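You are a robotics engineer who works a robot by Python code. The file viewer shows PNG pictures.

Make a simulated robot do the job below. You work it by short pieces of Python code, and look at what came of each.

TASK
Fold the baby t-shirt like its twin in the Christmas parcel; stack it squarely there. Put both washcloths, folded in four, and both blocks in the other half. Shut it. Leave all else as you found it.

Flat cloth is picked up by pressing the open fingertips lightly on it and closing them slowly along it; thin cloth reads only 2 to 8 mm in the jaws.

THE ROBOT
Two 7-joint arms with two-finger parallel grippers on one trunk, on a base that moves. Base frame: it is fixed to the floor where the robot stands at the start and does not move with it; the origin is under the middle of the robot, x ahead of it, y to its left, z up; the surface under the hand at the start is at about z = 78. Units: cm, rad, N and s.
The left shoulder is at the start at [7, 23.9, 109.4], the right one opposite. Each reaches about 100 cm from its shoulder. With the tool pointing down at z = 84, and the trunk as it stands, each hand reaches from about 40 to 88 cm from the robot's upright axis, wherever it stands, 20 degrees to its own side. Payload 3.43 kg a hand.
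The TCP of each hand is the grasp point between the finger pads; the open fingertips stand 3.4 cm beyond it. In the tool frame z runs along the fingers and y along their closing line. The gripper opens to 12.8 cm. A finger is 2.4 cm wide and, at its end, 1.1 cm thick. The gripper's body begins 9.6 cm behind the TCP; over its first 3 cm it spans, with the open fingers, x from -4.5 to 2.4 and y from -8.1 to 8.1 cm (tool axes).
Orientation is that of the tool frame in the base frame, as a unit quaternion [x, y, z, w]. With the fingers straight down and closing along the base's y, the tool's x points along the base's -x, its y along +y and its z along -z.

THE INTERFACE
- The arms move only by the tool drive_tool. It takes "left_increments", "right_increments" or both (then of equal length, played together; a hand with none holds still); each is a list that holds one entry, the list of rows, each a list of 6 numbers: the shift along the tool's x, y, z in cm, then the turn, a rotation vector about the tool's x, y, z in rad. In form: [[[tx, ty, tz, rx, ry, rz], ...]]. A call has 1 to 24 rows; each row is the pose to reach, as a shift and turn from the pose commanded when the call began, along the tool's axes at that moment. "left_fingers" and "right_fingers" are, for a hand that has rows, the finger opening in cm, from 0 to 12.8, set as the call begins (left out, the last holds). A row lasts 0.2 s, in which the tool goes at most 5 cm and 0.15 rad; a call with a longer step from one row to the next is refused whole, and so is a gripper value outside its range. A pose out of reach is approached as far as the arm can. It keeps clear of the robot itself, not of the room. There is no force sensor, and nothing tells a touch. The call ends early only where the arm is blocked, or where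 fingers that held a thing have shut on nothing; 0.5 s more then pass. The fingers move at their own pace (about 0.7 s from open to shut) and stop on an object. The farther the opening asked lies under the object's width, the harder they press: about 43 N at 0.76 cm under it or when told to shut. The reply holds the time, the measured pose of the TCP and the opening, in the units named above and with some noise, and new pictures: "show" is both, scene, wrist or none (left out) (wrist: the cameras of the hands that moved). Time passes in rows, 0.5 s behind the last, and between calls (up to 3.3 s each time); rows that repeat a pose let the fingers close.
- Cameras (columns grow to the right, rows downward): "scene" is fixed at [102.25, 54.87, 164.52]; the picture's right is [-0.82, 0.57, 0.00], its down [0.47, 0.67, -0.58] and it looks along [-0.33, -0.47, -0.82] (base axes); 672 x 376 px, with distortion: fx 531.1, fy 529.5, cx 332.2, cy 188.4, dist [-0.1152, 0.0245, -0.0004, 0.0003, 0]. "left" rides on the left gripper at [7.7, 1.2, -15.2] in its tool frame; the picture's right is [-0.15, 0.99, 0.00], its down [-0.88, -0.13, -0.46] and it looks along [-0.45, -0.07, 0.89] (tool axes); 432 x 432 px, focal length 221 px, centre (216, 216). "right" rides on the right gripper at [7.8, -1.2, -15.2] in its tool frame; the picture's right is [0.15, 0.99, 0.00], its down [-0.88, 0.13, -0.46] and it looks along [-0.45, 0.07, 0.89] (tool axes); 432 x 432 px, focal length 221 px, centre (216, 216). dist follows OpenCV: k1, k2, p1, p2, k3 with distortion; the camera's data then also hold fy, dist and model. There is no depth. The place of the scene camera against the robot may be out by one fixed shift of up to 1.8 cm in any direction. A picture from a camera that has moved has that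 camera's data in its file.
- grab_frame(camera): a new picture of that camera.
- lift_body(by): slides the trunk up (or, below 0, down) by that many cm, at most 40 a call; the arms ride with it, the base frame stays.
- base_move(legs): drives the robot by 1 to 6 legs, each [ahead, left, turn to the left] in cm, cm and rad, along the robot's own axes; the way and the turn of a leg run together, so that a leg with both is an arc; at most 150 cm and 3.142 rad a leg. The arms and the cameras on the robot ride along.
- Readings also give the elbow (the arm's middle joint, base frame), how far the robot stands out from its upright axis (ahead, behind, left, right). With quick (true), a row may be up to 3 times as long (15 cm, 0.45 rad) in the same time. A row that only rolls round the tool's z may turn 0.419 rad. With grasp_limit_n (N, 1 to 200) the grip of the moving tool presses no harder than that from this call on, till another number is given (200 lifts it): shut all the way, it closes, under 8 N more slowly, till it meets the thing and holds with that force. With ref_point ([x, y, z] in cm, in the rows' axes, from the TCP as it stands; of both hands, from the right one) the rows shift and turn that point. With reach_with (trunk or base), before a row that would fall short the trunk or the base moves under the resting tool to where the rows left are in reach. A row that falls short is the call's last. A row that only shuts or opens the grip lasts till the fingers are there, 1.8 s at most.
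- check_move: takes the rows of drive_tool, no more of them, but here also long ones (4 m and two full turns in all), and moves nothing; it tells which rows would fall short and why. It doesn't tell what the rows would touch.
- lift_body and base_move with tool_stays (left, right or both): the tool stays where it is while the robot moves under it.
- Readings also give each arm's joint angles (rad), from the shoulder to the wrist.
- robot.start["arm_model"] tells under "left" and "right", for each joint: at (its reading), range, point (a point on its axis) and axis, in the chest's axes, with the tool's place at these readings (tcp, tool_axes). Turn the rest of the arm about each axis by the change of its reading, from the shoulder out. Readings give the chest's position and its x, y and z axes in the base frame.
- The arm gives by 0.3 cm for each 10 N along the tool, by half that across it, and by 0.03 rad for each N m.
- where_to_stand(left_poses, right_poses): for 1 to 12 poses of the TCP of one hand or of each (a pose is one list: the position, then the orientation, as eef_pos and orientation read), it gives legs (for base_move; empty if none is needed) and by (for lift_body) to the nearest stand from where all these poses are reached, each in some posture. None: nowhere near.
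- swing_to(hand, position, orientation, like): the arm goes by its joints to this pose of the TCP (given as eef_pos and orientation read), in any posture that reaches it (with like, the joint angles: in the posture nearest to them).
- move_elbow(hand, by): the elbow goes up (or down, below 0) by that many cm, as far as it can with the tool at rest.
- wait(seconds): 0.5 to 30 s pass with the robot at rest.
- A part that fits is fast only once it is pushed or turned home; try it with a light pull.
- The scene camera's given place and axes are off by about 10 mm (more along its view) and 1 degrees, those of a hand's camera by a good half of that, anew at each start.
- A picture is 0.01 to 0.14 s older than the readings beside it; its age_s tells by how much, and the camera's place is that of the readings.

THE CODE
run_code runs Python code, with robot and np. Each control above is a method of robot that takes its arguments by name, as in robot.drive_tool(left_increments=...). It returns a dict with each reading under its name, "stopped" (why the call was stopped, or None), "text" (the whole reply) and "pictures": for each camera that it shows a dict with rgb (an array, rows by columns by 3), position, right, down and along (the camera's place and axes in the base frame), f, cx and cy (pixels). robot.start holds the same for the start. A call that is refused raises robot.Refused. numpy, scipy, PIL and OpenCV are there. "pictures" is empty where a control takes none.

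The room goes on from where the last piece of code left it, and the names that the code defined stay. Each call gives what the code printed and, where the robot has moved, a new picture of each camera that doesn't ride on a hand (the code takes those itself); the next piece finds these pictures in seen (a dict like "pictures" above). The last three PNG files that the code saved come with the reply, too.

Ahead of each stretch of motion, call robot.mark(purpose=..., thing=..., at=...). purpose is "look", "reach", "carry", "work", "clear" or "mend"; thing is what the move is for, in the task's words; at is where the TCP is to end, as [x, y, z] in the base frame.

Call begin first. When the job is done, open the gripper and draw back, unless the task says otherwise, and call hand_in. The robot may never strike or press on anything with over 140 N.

Request:
begin()

```text
The code runs in /workdir/runs/start0.
time_s: 0.0
left_eef_pos: [53.27, 46.99, 95.38]
left_orientation: [0.0, 1.0, 0.0, 0.0]
left_grip_width: 12.8
left_joint angles: [1.855, 1.23, -1.66, 1.838, 1.707, -1.716, 0.613]
left_elbow: [23.7, 63.3, 113.9]
right_eef_pos: [68.25, -5.45, 101.55]
right_orientation: [0.0, 1.0, -0.001, -0.001]
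right_grip_width: 12.8
right_joint angles: [1.838, 0.272, -1.585, 1.281, -1.342, 1.698, -2.121]
right_elbow: [47.7, -32.4, 120.4]
trunk travel left (down, up): [-57.4, 36.6]
robot x, y, heading: [-0.22, -0.16, 0.0]
stands out: [74.0, 30.0, 71.0, 39.0]
chest position: [0.46, 0.18, 109.32]
chest axes: [[1.0, 0.0, -0.0042], [0.0, 1.0, -0.0016], [0.0042, 0.0016, 1.0]]
at 0 s; pictures: scene
```

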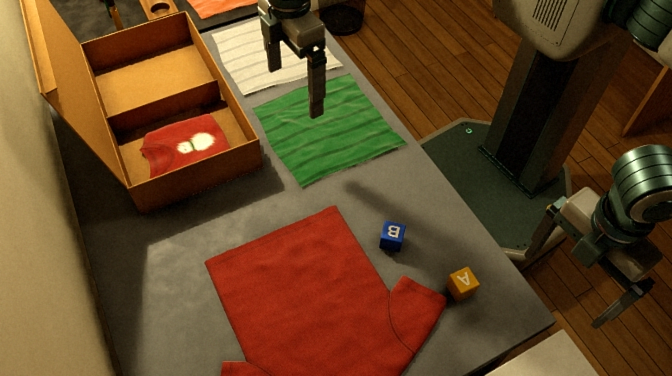

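```python
import numpy as np, json, cv2
from PIL import Image
print(robot.start.keys())
for k,v in robot.start.items():
    if k not in('pictures','text'): print(k, v)
for c in ['scene','left','right']:
    r=robot.grab_frame(camera=c)
    p=r['pictures'][c]
    print(c,{k:v for k,v in p.items() if k!='rgb'})
    im=Image.fromarray(p['rgb'])
    im.resize((im.width*2,im.height*2),Image.LANCZOS).save(f'{c}0.png')
```

```text
dict_keys(['stopped', 'text', 'time_s', 'left_eef_pos', 'left_orientation', 'left_grip_width', 'left_joint angles', 'left_elbow', 'right_eef_pos', 'right_orientation', 'right_grip_width', 'right_joint angles', 'right_elbow', 'trunk travel left (down, up)', 'robot x, y, heading', 'stands out', 'chest position', 'chest axes', 'pictures', 'arm_model'])
stopped None
time_s 0.0
left_eef_pos [53.27, 46.99, 95.38]
left_orientation [0.0, 1.0, 0.0, 0.0]
left_grip_width 12.8
left_joint angles [1.855, 1.23, -1.66, 1.838, 1.707, -1.716, 0.613]
left_elbow [23.7, 63.3, 113.9]
right_eef_pos [68.25, -5.45, 101.55]
right_orientation [0.0, 1.0, -0.001, -0.001]
right_grip_width 12.8
right_joint angles [1.838, 0.272, -1.585, 1.281, -1.342, 1.698, -2.121]
right_elbow [47.7, -32.4, 120.4]
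trunk travel left (down, up) [-57.4, 36.6]
robot x, y, heading [-0.22, -0.16, 0.0]
stands out [74.0, 30.0, 71.0, 39.0]
chest position [0.46, 0.18, 109.32]
chest axes [[1.0, 0.0, -0.0042], [0.0, 1.0, -0.0016], [0.0042, 0.0016, 1.0]]
arm_model {'left': {'at': [1.85441, 1.23098, -1.65998, 1.83696, 1.70641, -1.71601, 0.61174], 'range': [[-1.15192, 2.96706], [-0.40143, 2.56563], [-2.56563, 2.56563], [0.03491, 2.51327], [-2.86234, 2.86234], [-2.00713, 2.00713], [-3.00197, 3.00197]], 'point': [[6.54, 16.15, 0.09], [6.54, 23.77, 0.1], [10.65, 35.88, 1.34], [23.26, 63.07, 4.81], [33.77, 59.63, 6.87], [52.29, 46.61, 10.29], [52.33, 46.63, 4.79]], 'axis': [[0.0, -1.0, -0.0016], [-0.2839, -0.0015, 0.9588], [-0.3196, -0.9427, -0.0961], [0.2023, 0.0313, -0.9788], [-0.8091, 0.5685, -0.149], [-0.5741, -0.8188, -0.0067], [-0.0075, -0.0029, 1.0]], 'slides': [False, False, False, False, False, False, False], 'tcp': [52.47, 46.68, -13.31], 'tool_axes': [[-1.0, -0.0002, -0.0075], [-0.0002, 1.0, 0.0029], [0.0075, 0.0029, -1.0]]}, 'right': {'at': [1.83713, 0.27297, -1.58406, 1.28107, -1.34286, 1.69733, -2.12058], 'range': [[-1.15192, 2.96706], [-0.40143, 2.56563], [-2.56563, 2.56563], [0.03491, 2.51327], [-2.86234, 2.86234], [-2.00713, 2.00713], [-3.00197, 3.00197]], 'point': [[6.54, -16.5, 0.04], [6.54, -24.12, 0.03], [18.47, -27.59, 3.33], [47.16, -32.55, 11.23], [55.39, -25.18, 13.39], [67.23, -5.83, 16.41], [67.27, -5.82, 10.91]], 'axis': [[0.0, -1.0, -0.0016], [0.2672, 0.0015, -0.9636], [0.9279, -0.2701, 0.2569], [-0.2638, 0.0112, 0.9645], [0.5175, 0.8455, 0.1317], [-0.8525, 0.5227, -0.005], [0.0071, 0.002, -1.0]], 'slides': [False, False, False, False, False, False, False], 'tcp': [67.4, -5.78, -7.19], 'tool_axes': [[-1.0, 0.0001, -0.0071], [0.0001, 1.0, 0.002], [0.0071, 0.002, -1.0]]}}
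scene {'position': array([102.25,  54.87, 164.52]), 'right': array([-0.8204,  0.5718,  0.    ]), 'down': array([ 0.4662,  0.6689, -0.579 ]), 'along': array([-0.3311, -0.475 , -0.8153]), 'f': 531.1, 'cx': 332.2, 'cy': 188.4, 'fy': 529.5, 'dist': array([-0.1152,  0.0245, -0.0004,  0.0003,  0.    ]), 'model': 'radial', 'age_s': 0.043}
left {'position': array([ 45.48,  48.18, 110.54]), 'right': array([ 1.460e-01,  9.893e-01, -1.000e-04]), 'down': array([ 0.8807, -0.1299,  0.4556]), 'along': array([ 0.4508, -0.0666, -0.8902]), 'f': 220.7, 'cx': 216.0, 'cy': 216.0, 'age_s': 0.041}
right {'position': array([ 60.47,  -6.58, 116.79]), 'right': array([-1.466e-01,  9.892e-01, -9.000e-04]), 'down': array([0.8807, 0.131 , 0.4552]), 'along': array([ 0.4503,  0.066 , -0.8905]), 'f': 220.7, 'cx': 216.0, 'cy': 216.0, 'age_s': 0.032}
at 0 s; pictures: scene0.png, left0.png, right0.png
```

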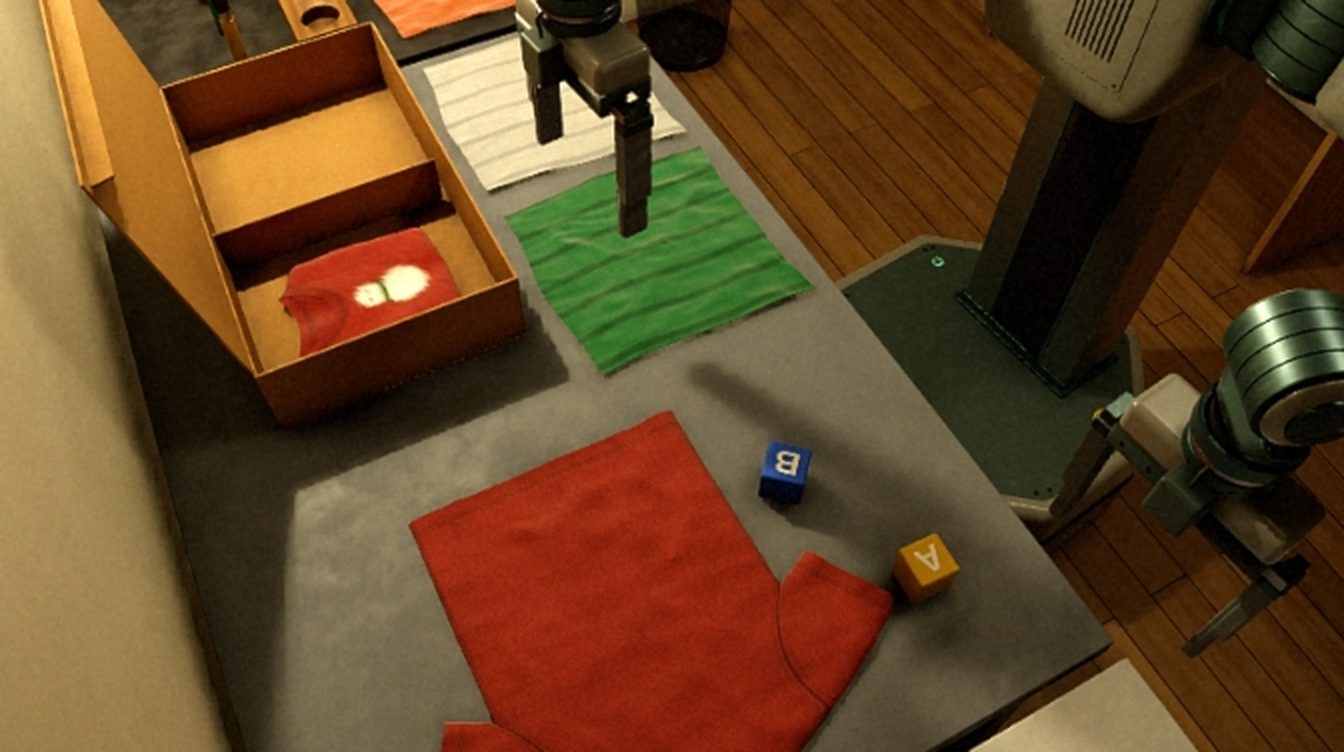

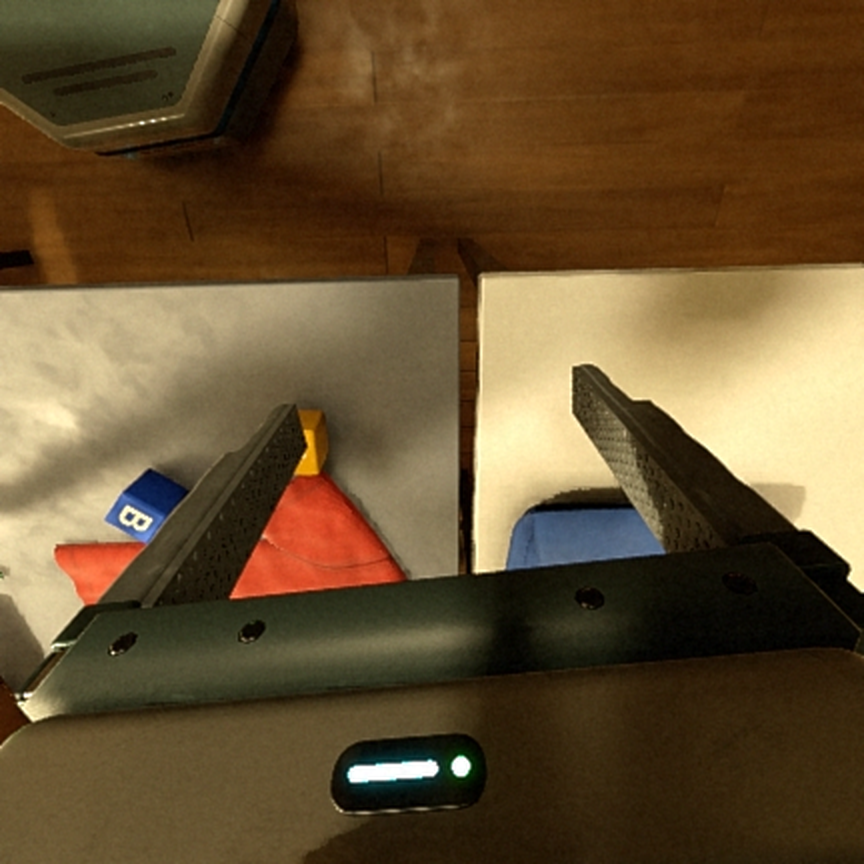

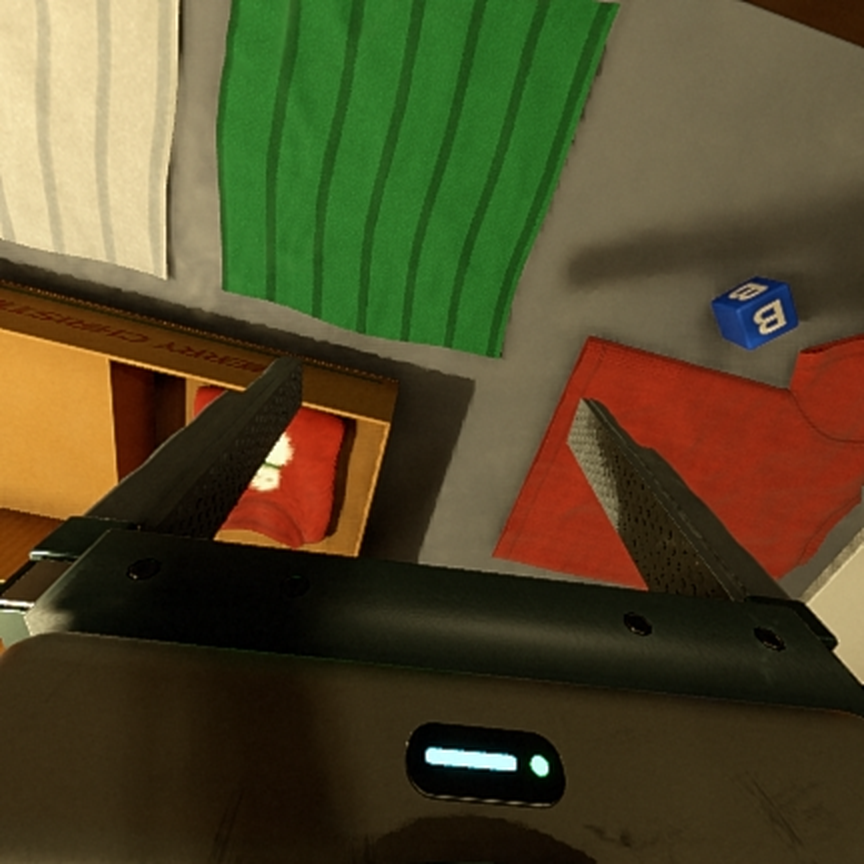

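```python
from PIL import ImageDraw
from scipy.spatial.transform import Rotation as Rot
def proj(p,P):
    P=np.asarray(P,float); d=P-np.array(p['position'])
    x=d@np.array(p['right']); y=d@np.array(p['down']); z=d@np.array(p['along'])
    z=np.where(z<1e-3,1e-3,z)
    x=x/z; y=y/z
    if 'dist' in p:
        k1,k2,p1,p2,k3=p['dist']; r2=x*x+y*y
        f=1+k1*r2+k2*r2*r2+k3*r2**3
        x,y=x*f+2*p1*x*y+p2*(r2+2*x*x), y*f+p1*(r2+2*y*y)+2*p2*x*y
    return np.stack([p['f']*x+p['cx'],p.get('fy',p['f'])*y+p['cy']],-1)
def ray(p,u,v):
    x=(u-p['cx'])/p['f']; y=(v-p['cy'])/p.get('fy',p['f'])
    if 'dist' in p:
        K=np.array([[p['f'],0,p['cx']],[0,p['fy'],p['cy']],[0,0,1]])
        x,y=cv2.undistortPointsIter(np.array([[[u,v]]],float),K,np.array(p['dist']),None,None,(3,50,1e-9))[0,0]
    d=x*np.array(p['right'])+y*np.array(p['down'])+np.array(p['along'])
    return np.array(p['position']),d/np.linalg.norm(d)
def bp(p,u,v,z=78):
    o,d=ray(p,u,v); return o+d*(z-o[2])/d[2]
def tri(obs):
    A=np.zeros((3,3));b=np.zeros(3)
    for p,u,v in obs:
        o,d=ray(p,u,v); M=np.eye(3)-np.outer(d,d);A+=M;b+=M@o
    X=np.linalg.solve(A,b)
    return X,[np.round(proj(p,X)-[u,v],1) for p,u,v in obs]
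def ortho(p,name,xr=(35,115),yr=(-65,60),z=78,s=10,grid=5,pts=()):
    # image up = +x, image left = +y
    xs=np.arange(xr[1],xr[0],-1/s); ys=np.arange(yr[1],yr[0],-1/s)
    Y,X=np.meshgrid(ys,xs)
    uv=proj(p,np.stack([X,Y,np.full_like(X,z)],-1)).astype(np.float32)
    im=cv2.remap(np.ascontiguousarray(p['rgb']),uv[...,0],uv[...,1],cv2.INTER_CUBIC)
    im=Image.fromarray(im); d=ImageDraw.Draw(im,'RGBA')
    if grid:
        for x in range(int(np.ceil(xr[0]/grid))*grid,int(xr[1])+1,grid):
            r=(xr[1]-x)*s; d.line([(0,r),(im.width,r)],fill=(255,255,255,70)); d.text((2,r),str(x),fill=(0,255,255,255))
        for y in range(int(np.ceil(yr[0]/grid))*grid,int(yr[1])+1,grid):
            c=(yr[1]-y)*s; d.line([(c,0),(c,im.height)],fill=(255,255,255,70)); d.text((c+2,2),str(y),fill=(0,255,255,255))
    for q in pts:
        c=(yr[1]-q[1])*s; r=(xr[1]-q[0])*s; d.ellipse([c-3,r-3,c+3,r+3],outline=(0,255,255,255))
    if name: im.save(name)
    return im
def crop(p,name,box,s=5,gamma=1.0):
    a=p['rgb']
    if gamma!=1: a=(255*(a/255.)**gamma).astype(np.uint8)
    im=Image.fromarray(a).crop(box); im=im.resize((im.width*s,im.height*s),Image.BICUBIC)
    d=ImageDraw.Draw(im,'RGBA')
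    for u in range((box[0]//10+1)*10,box[2],10):
        c=(u-box[0]+.5)*s; d.line([(c,0),(c,6)],fill=(0,255,255,255)); 
        if u%20==0:d.text((c+2,6),str(u),fill=(0,255,255,255))
    for v in range((box[1]//10+1)*10,box[3],10):
        c=(v-box[1]+.5)*s; d.line([(0,c),(6,c)],fill=(0,255,255,255)); 
        if v%20==0:d.text((8,c-4),str(v),fill=(0,255,255,255))
    im.save(name)
def grab(c,n=1):
    ps=[robot.grab_frame(camera=c)['pictures'][c] for i in range(n)]
    p=dict(ps[-1]); p['rgb']=np.mean([q['rgb'] for q in ps],0).round().astype(np.uint8)
    return p
S0=grab('scene',6);L0=grab('left',4);R0=grab('right',4)
ortho(S0,'a.png'); ortho(R0,'b.png'); ortho(L0,'c.png',yr=(-10,80))
```

```text
at 0 s; pictures: a.png, b.png, c.png
```

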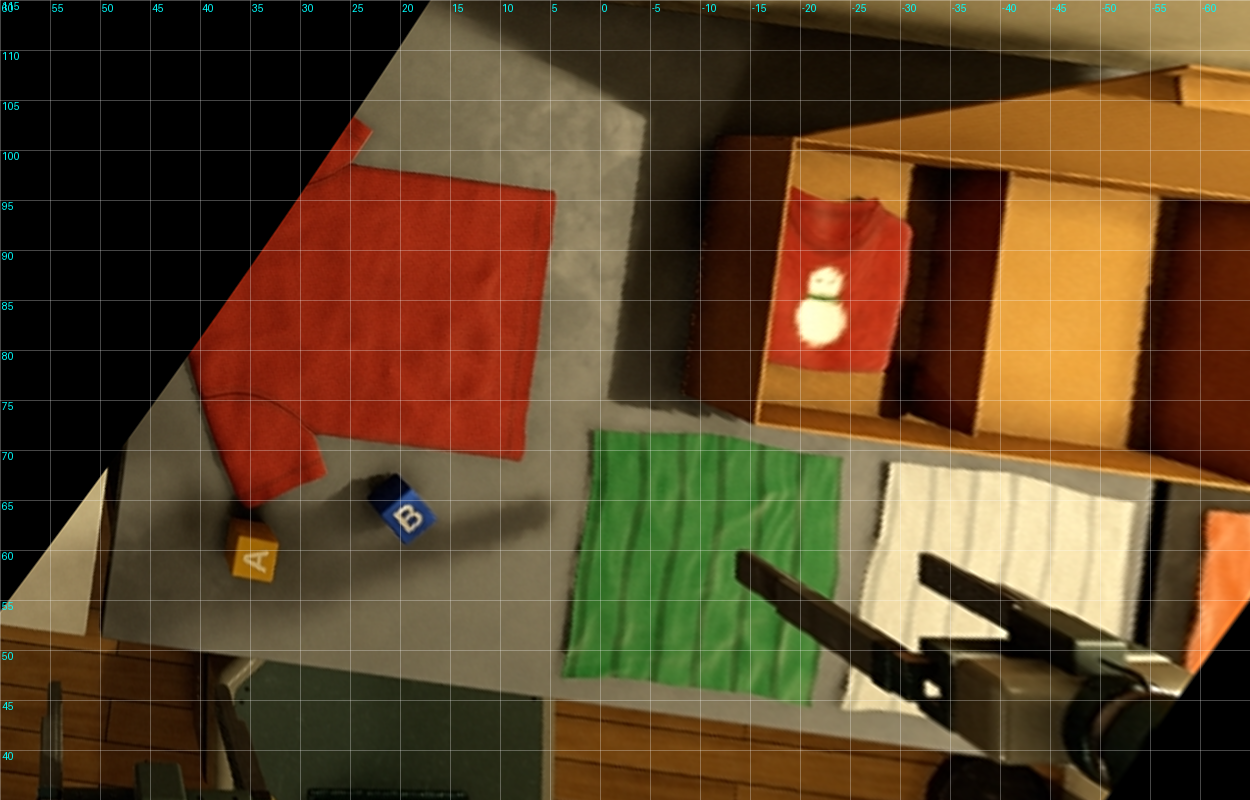

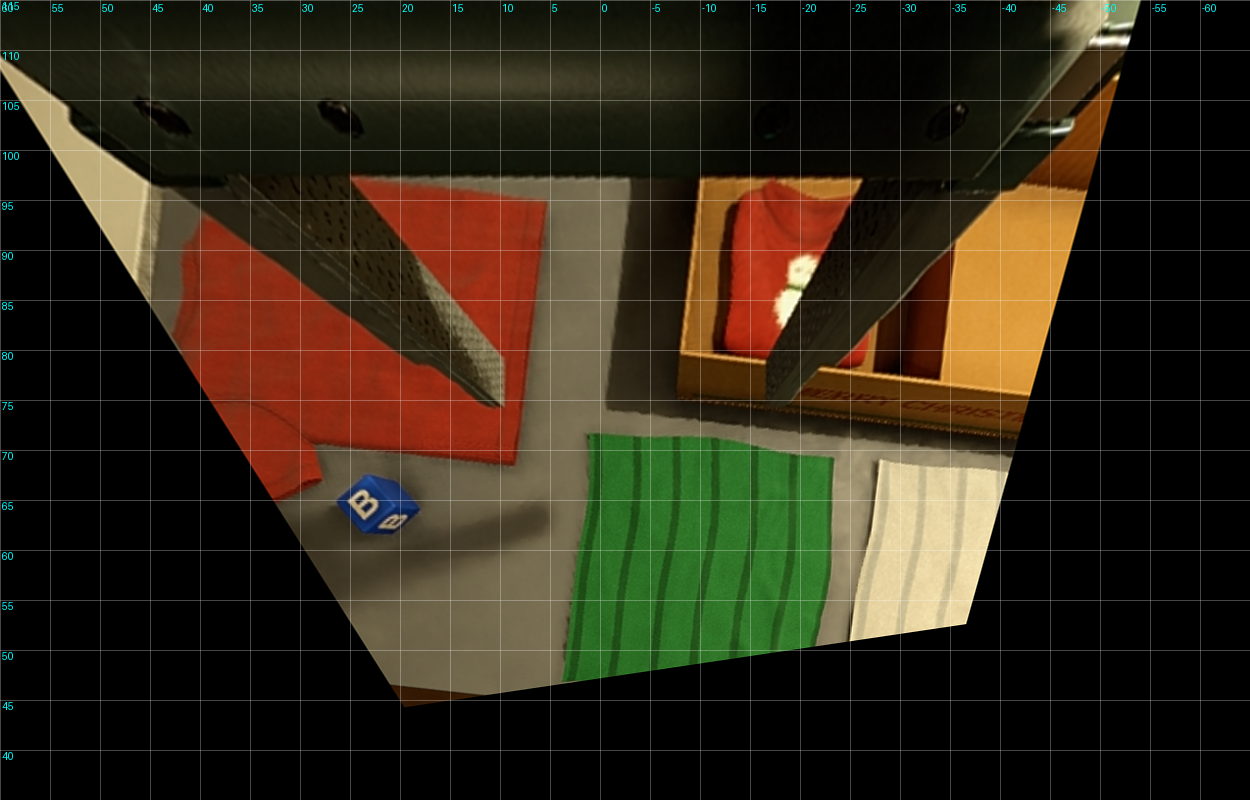

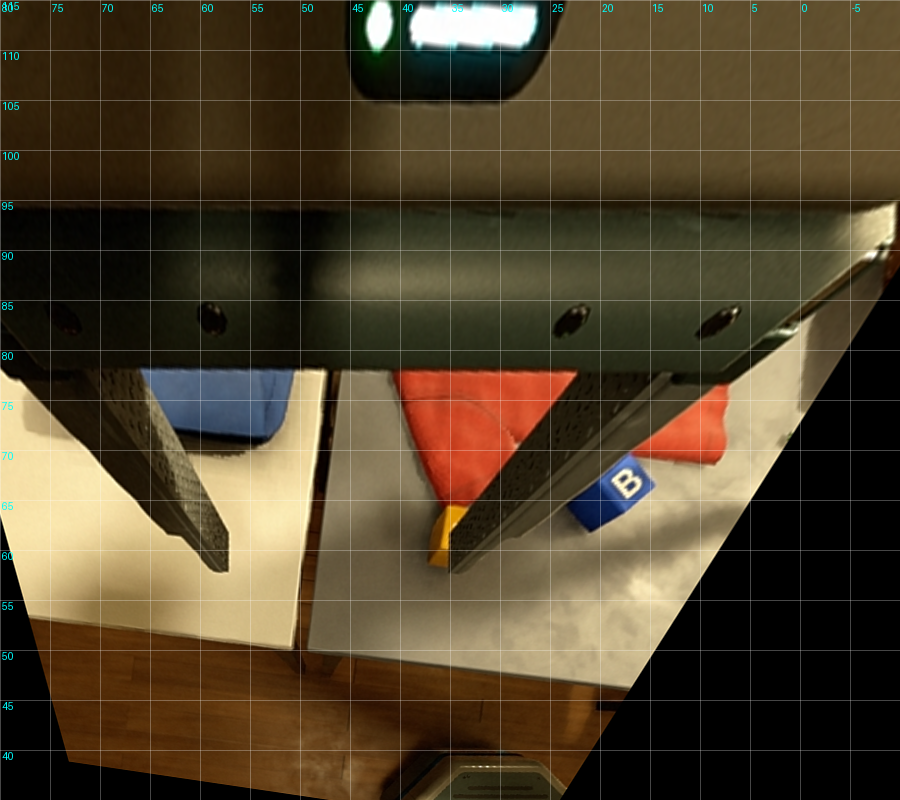

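```python
S0=grab('scene',12);R0=grab('right',10)
crop(S0,'a.png',(100,80,280,220),s=7,gamma=0.8)
crop(R0,'b.png',(60,160,220,300),s=7,gamma=0.8)
crop(S0,'c.png',(0,0,220,220),s=5,gamma=0.7)
```

```text
at 0 s; pictures: a.png, b.png, c.png
```

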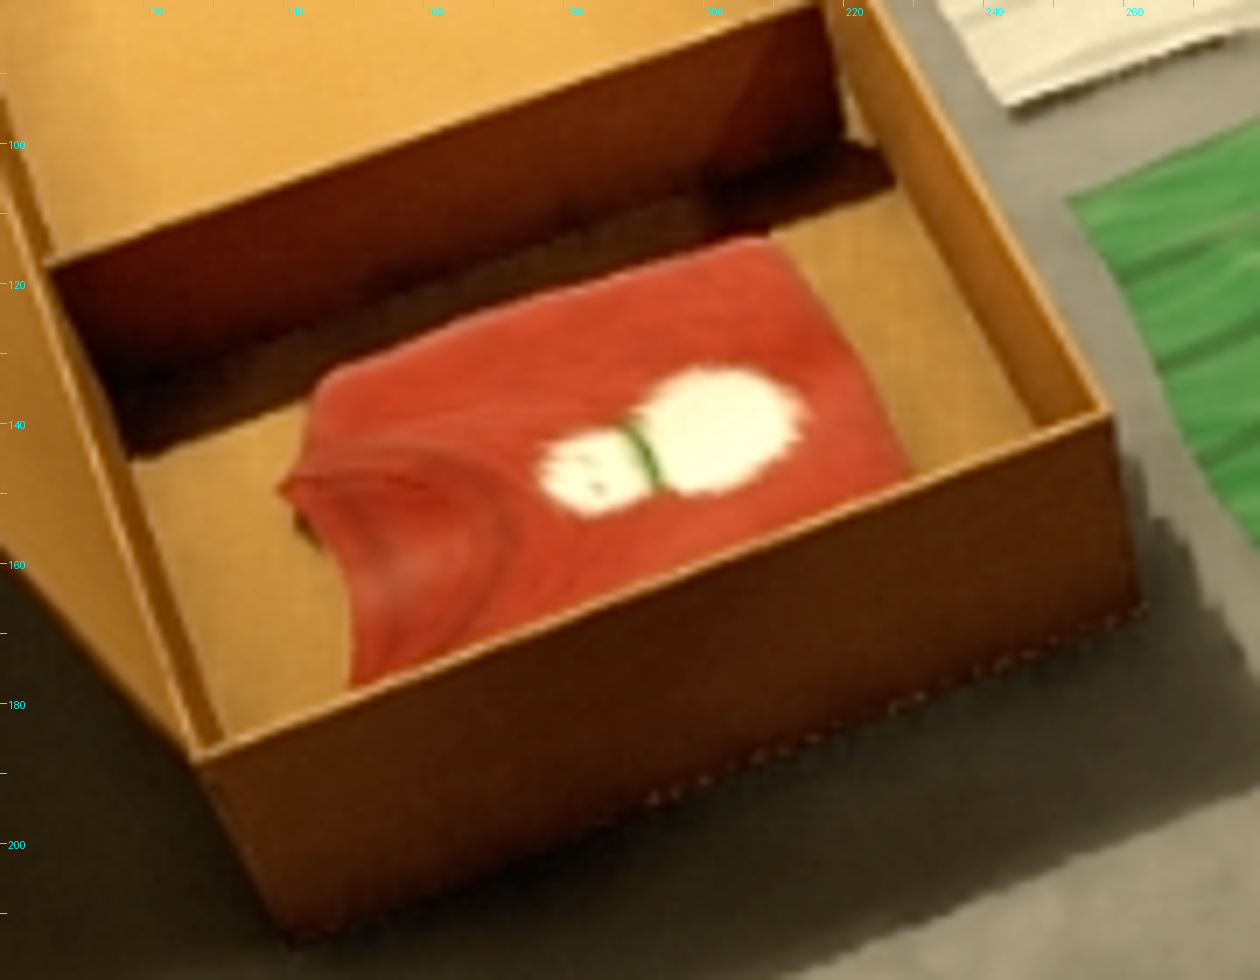

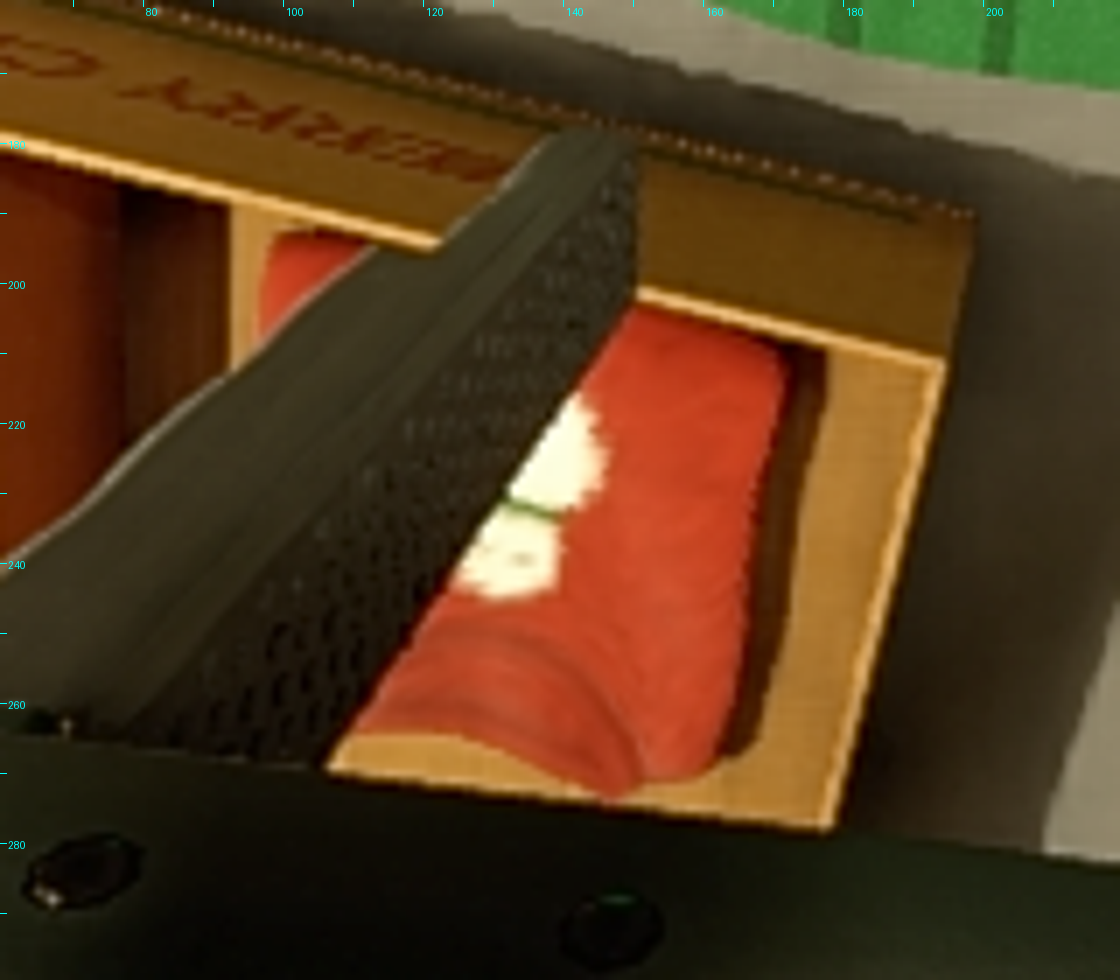

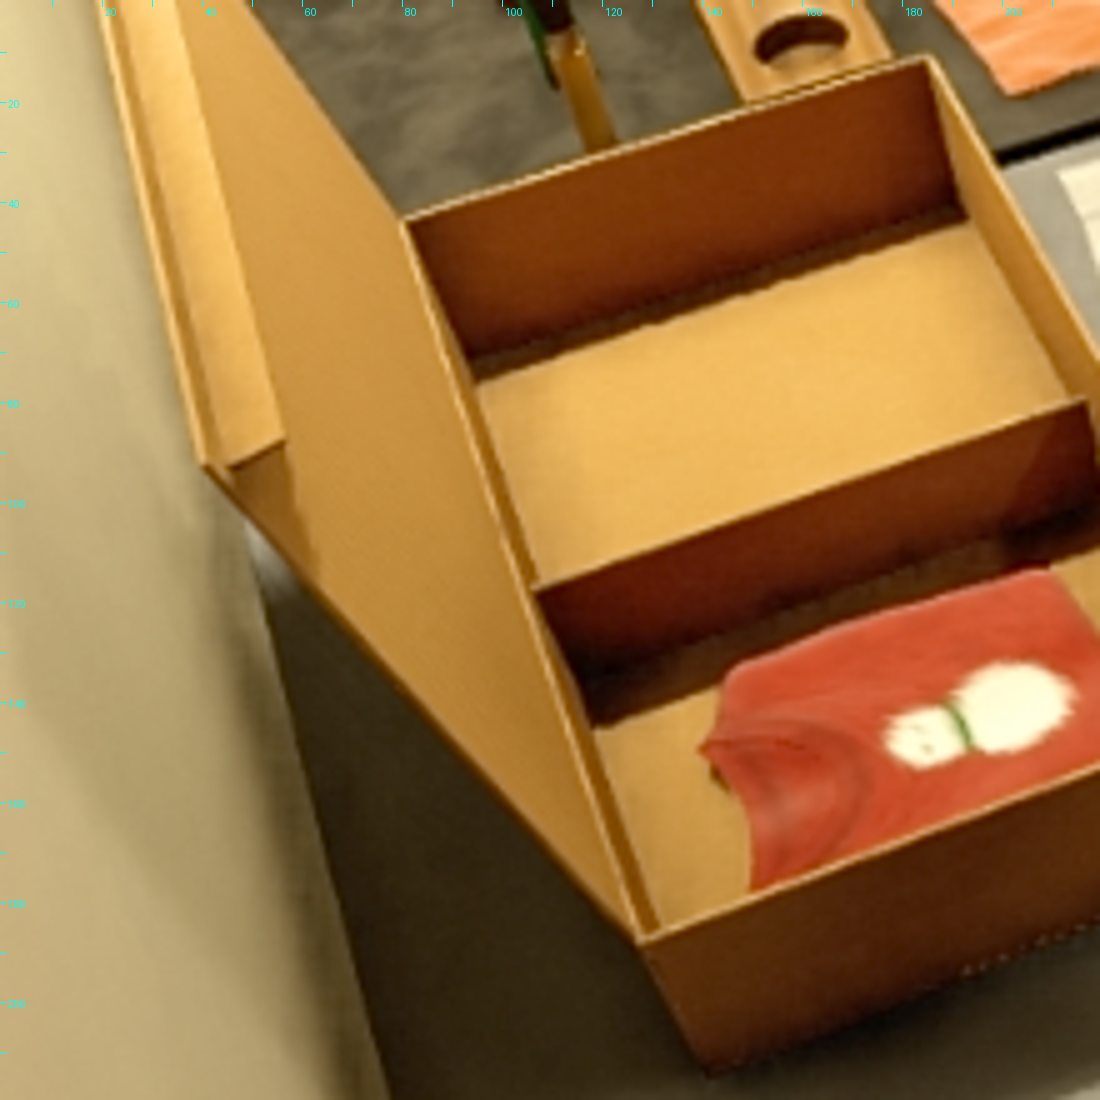

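```python
np.set_printoptions(precision=2,suppress=True,linewidth=150)
for n,s,r in [('box top FL',(258.1,138.1),(194.5,210.9)),('box bot FL',(263.1,166.9),(198.8,189.9)),('scarf',(191.6,144.5),(135.2,232.4)),
  ('hem near',(335.3,205),(294.5,168)),('hem far',(204.5,262),(246.5,277.5)),('green FL',(251.7,108.3),(111,144)),('green far left',(302,187),(250.5,178)),('white',(243.5,94.5),(83,138.5)),('green near left',(406,143.5),(308.5,1.5))]:
    print(n,*tri([(S0,*s),(R0,*r)]), bp(S0,*s), bp(R0,*r))
for z in (86,87,88):
    print(z,[bp(S0,*q,z) for q in [(258.1,138.1),(127.5,187.5),(80,43),(185.5,11),(216.5,79.5),(106,117.5)]])
print([bp(S0,*q,78) for q in [(263.1,166.9),(141,214.5)]])
print([bp(S0,*q,78.3) for q in [(192,41),(93,71)]])
crop(S0,'a.png',(190,180,500,376),s=4,gamma=0.8)
crop(R0,'b.png',(230,120,432,320),s=5,gamma=0.8)
```

```text
box top FL [75.47 -7.93 86.96] [array([1.7, 0.7]), array([-1.8,  1.4])] [ 72.58 -15.56  78.  ] [79.6  -8.02 78.  ]
box bot FL [75.46 -7.91 77.93] [array([1.6, 0.5]), array([-1.4,  1.2])] [75.69 -8.16 78.  ] [75.16 -7.67 78.  ]
scarf [ 85.4  -19.46  80.18] [array([2.9, 2. ]), array([-3.2,  2.1])] [ 85.22 -22.27  78.  ] [ 86.26 -19.55  78.  ]
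hem near [68.76  8.4  78.29] [array([ 1.6, -0.1]), array([-1.3,  1.2])] [68.9   8.08 78.  ] [68.57  8.68 78.  ]
hem far [95.43  5.22 77.94] [array([3.3, 1.2]), array([-2.1,  1.8])] [95.82  4.7  78.  ] [94.77  5.57 78.  ]
green FL [ 69.3  -23.43  78.34] [array([1.3, 0.7]), array([-1.7,  1. ])] [ 69.3  -24.11  78.  ] [ 69.16 -23.29  78.  ]
green far left [71.71  1.1  78.25] [array([1.7, 0.1]), array([-1.4,  1.3])] [71.88  0.72 78.  ] [71.51  1.35 78.  ]
white [ 68.94 -27.67  78.99] [array([1.3, 0.9]), array([-2.,  1.])] [ 68.66 -29.05  78.  ] [ 68.95 -27.87  78.  ]
green near left [47.04  3.67 77.75] [array([ 1. , -0.5]), array([-1.3,  2.3])] [47.47  3.8  78.  ] [46.88  3.7  78.  ]
86 [array([75.32, -9.05, 86.  ]), array([101.28, -12.67,  86.  ]), array([ 95.01, -59.36,  86.  ]), array([ 69.29, -55.26,  86.  ]), array([ 74.3 , -28.72,  86.  ]), array([ 98.28, -32.18,  86.  ])]
87 [array([75.67, -8.24, 87.  ]), array([101.29, -11.81,  87.  ]), array([ 95.1, -57.9,  87. ]), array([ 69.71, -53.86,  87.  ]), array([ 74.66, -27.65,  87.  ]), array([ 98.33, -31.08,  87.  ])]
88 [array([76.01, -7.42, 88.  ]), array([101.31, -10.95,  88.  ]), array([ 95.2 , -56.45,  88.  ]), array([ 70.13, -52.45,  88.  ]), array([ 75.02, -26.59,  88.  ]), array([ 98.38, -29.97,  88.  ])]
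[array([75.69, -8.16, 78.  ]), array([101.46, -11.8 ,  78.  ])]
[array([ 70.12, -53.4 ,  78.3 ]), array([ 95.07, -57.84,  78.3 ])]
at 0 s; pictures: a.png, b.png
```

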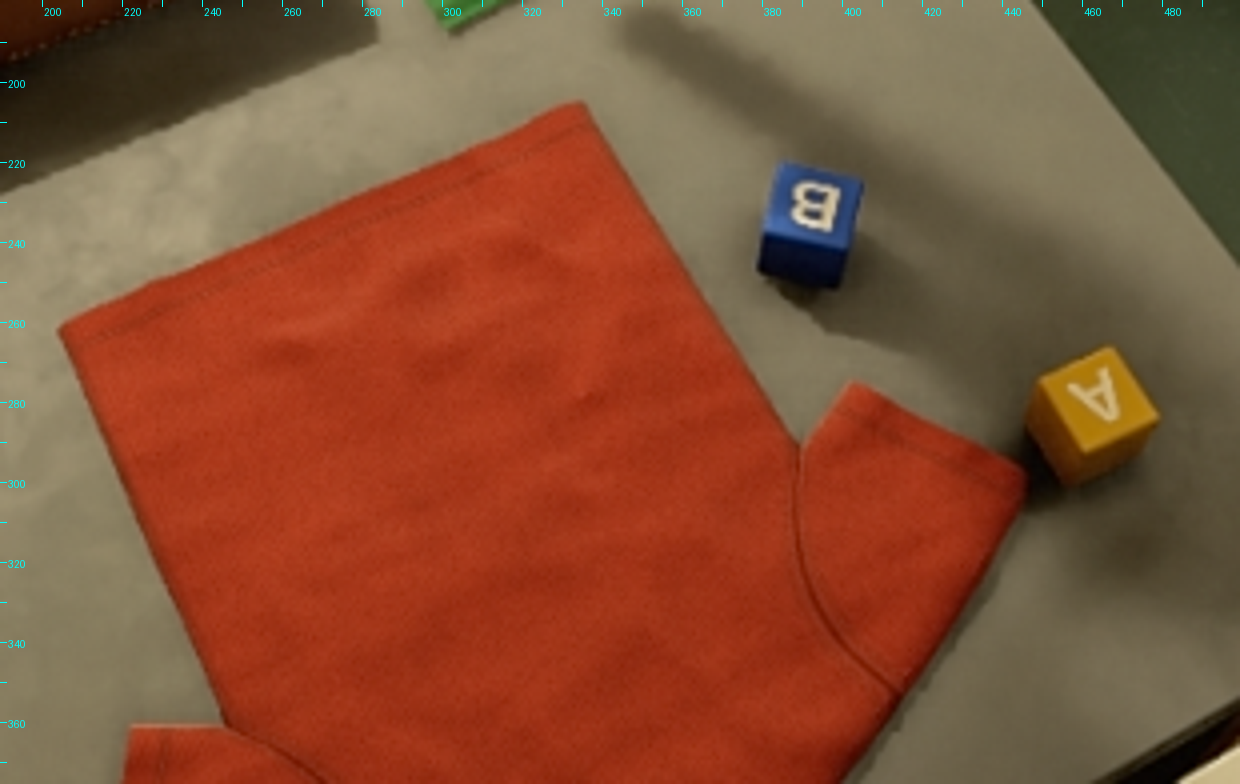

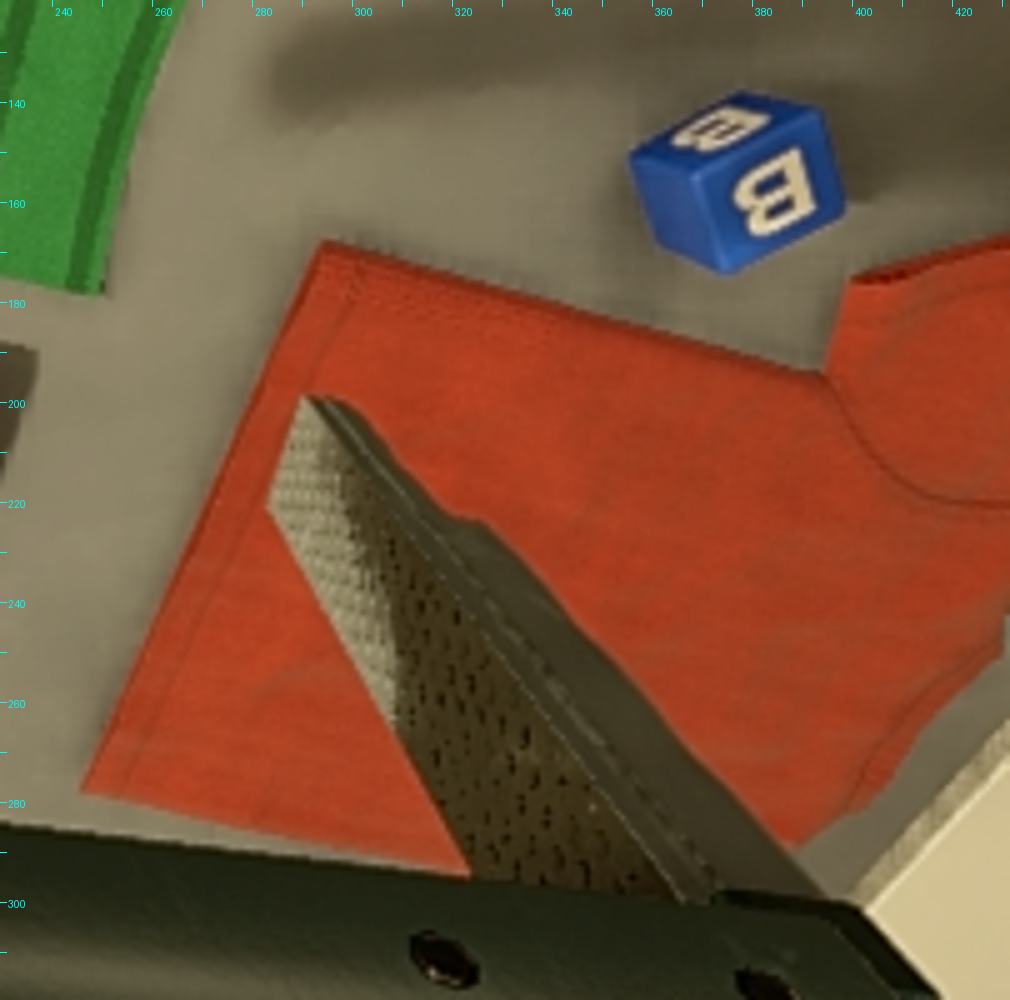

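```python
r=robot.grab_frame(camera='left'); print({k:v for k,v in r.items() if k not in('pictures','text')})
L0=grab('left',10)
a=ortho(S0,None,xr=(70,105),yr=(-35,-5),z=80,s=20); b=ortho(R0,None,xr=(70,105),yr=(-35,-5),z=80,s=20)
im=Image.new('RGB',(1200,700)); im.paste(a,(0,0)); im.paste(b,(600,0)); im.save('a.png')
crop(L0,'b.png',(0,0,300,160),s=4,gamma=0.6)
crop(S0,'c.png',(300,0,672,376),s=3,gamma=0.6)
```

```text
{'stopped': None, 'taken': ''}
at 0 s; pictures: a.png, b.png, c.png
```

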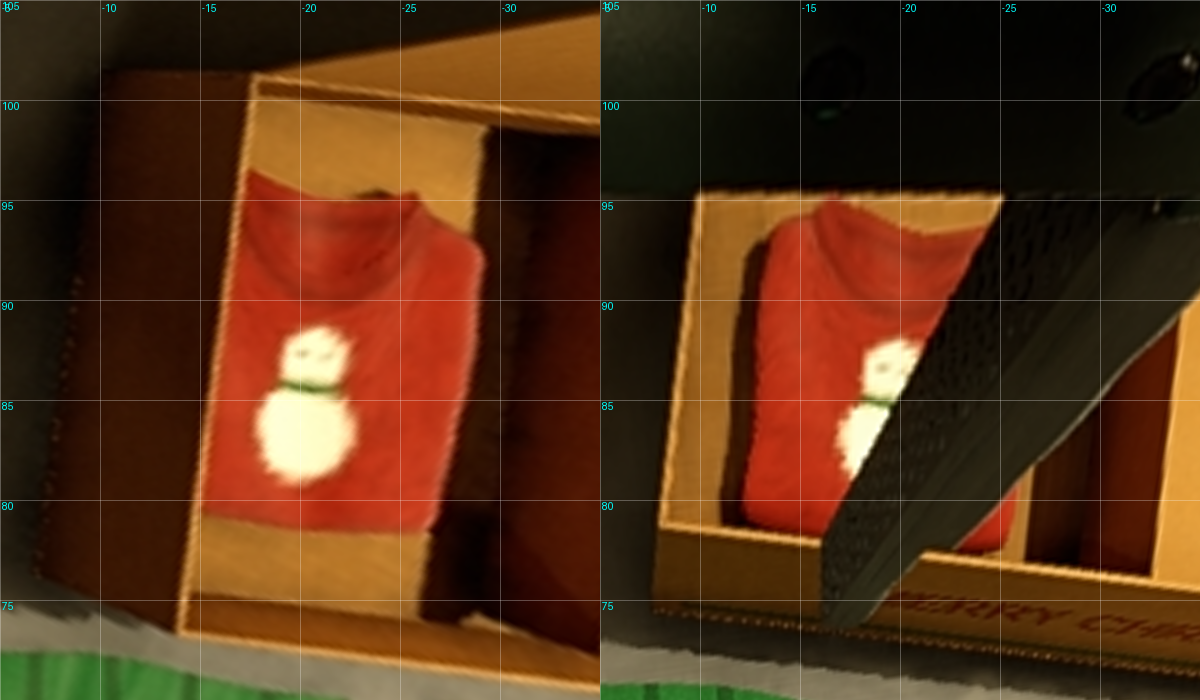

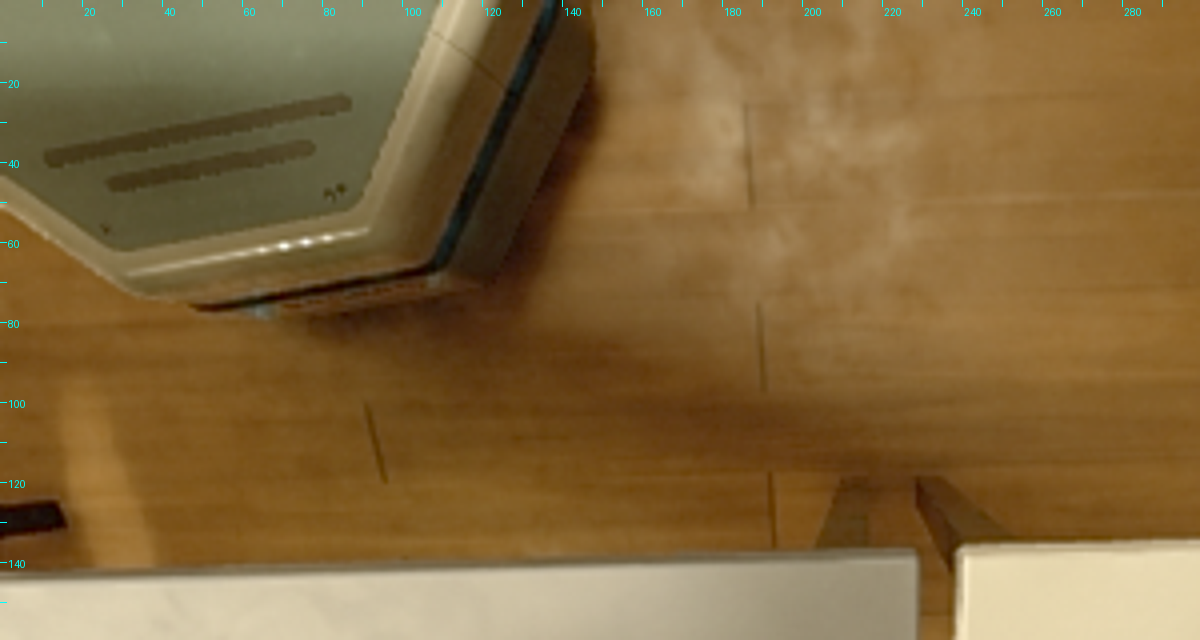

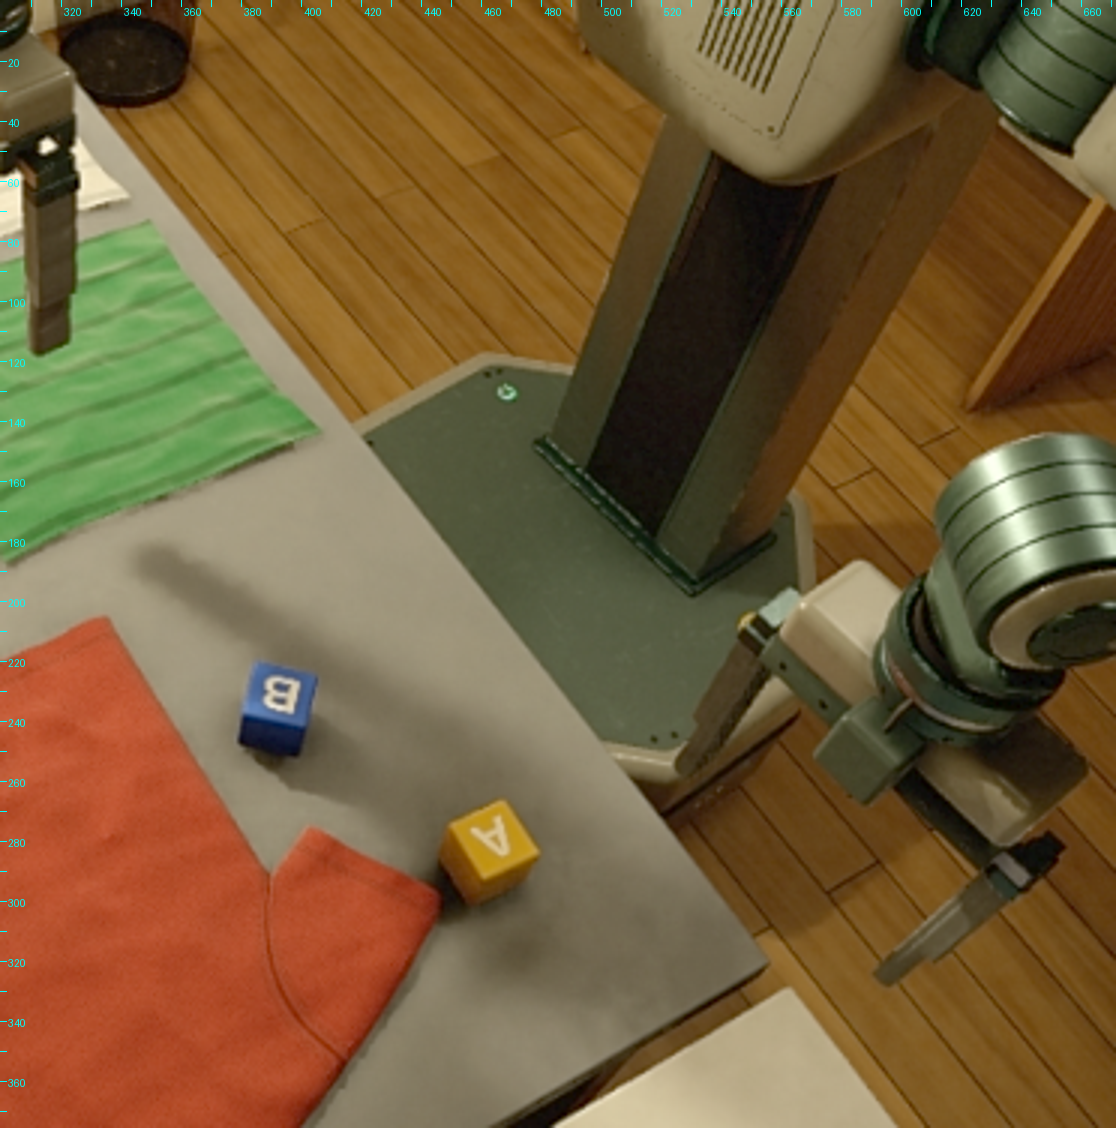

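```python
print('leg',[bp(L0,*q,0) for q in [(209.5,118.5),(216,118.5),(229,118.5),(234,118.5)]])
print('black thing',[bp(L0,15,128,z) for z in (0,5,10)])
print('base', [bp(L0,*q,2) for q in [(121,70),(148,15),(78,78)]])
print('base corner', tri([(L0,105,7),(S0,524,258)]))
for z in (25,30,35): print(z,[bp(S0,*q,z) for q in [(461,117),(524,260),(568,168),(478,147),(531,198),(558,179)]],[bp(L0,*q,z) for q in [(32,71),(95,60)]])
print('bin',bp(S0,341,20,0), 'cupboard',bp(S0,623,136,0))
print('table corner',bp(L0,228.7,136.7),bp(S0,556,321), 'edge',bp(L0,0,143),bp(S0,324.5,24),bp(S0,420,143))
print('wall',bp(S0,52,117),bp(S0,77,219))
print(robot.grab_frame(camera='left')['text'])
import inspect
print([m for m in dir(robot) if not m.startswith('_')])
```

```text
leg [array([51.3, 44.3,  0. ]), array([51.73, 47.25,  0.  ]), array([52.6 , 53.15,  0.  ]), array([52.94, 55.42,  0.  ])]
black thing [array([ 42.04, -46.27,   0.  ]), array([ 42.2, -42. ,   5. ]), array([ 42.35, -37.73,  10.  ])]
base [array([27.75, 11.15,  2.  ]), array([12.52, 27.13,  2.  ]), array([27.82, -7.61,  2.  ])]
base corner (array([24.35, 28.98, 45.26]), [array([13.3,  6. ]), array([ -2.1, -10.3])])
25 [array([-10.49, -25.84,  25.  ]), array([13.66, 27.92, 25.  ]), array([-24.86,  12.34,  25.  ]), array([ -5.64, -12.09,  25.  ]), array([-4.93, 13.46, 25.  ]), array([-18.33,  13.46,  25.  ])] [array([27.53, -9.79, 25.  ]), array([27.71, 11.68, 25.  ])]
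30 [array([ -6.45, -22.95,  30.  ]), array([16.83, 28.88, 30.  ]), array([-20.31,  13.86,  30.  ]), array([-1.77, -9.69, 30.  ]), array([-1.09, 14.95, 30.  ]), array([-14.01,  14.94,  30.  ])] [array([28.58, -6.4 , 30.  ]), array([28.75, 13.82, 30.  ])]
35 [array([ -2.41, -20.06,  35.  ]), array([20.01, 29.85, 35.  ]), array([-15.75,  15.38,  35.  ]), array([ 2.09, -7.29, 35.  ]), array([ 2.75, 16.43, 35.  ]), array([-9.69, 16.43, 35.  ])] [array([29.63, -3.01, 35.  ]), array([29.79, 15.95, 35.  ])]
bin [ -27.15 -123.13    0.  ] cupboard [-81.5    7.19   0.  ]
table corner [49.89 49.32 78.  ] [51.44 49.94 78.  ] edge [46.   17.17 78.  ] [ 38.7  -39.81  78.  ] [44.9  5.4 78. ]
wall [108.4  -48.88  78.  ] [112.64 -18.21  78.  ]
taken
['Refused', 'start']
at 0 s; pictures: none, as the robot has not moved
```

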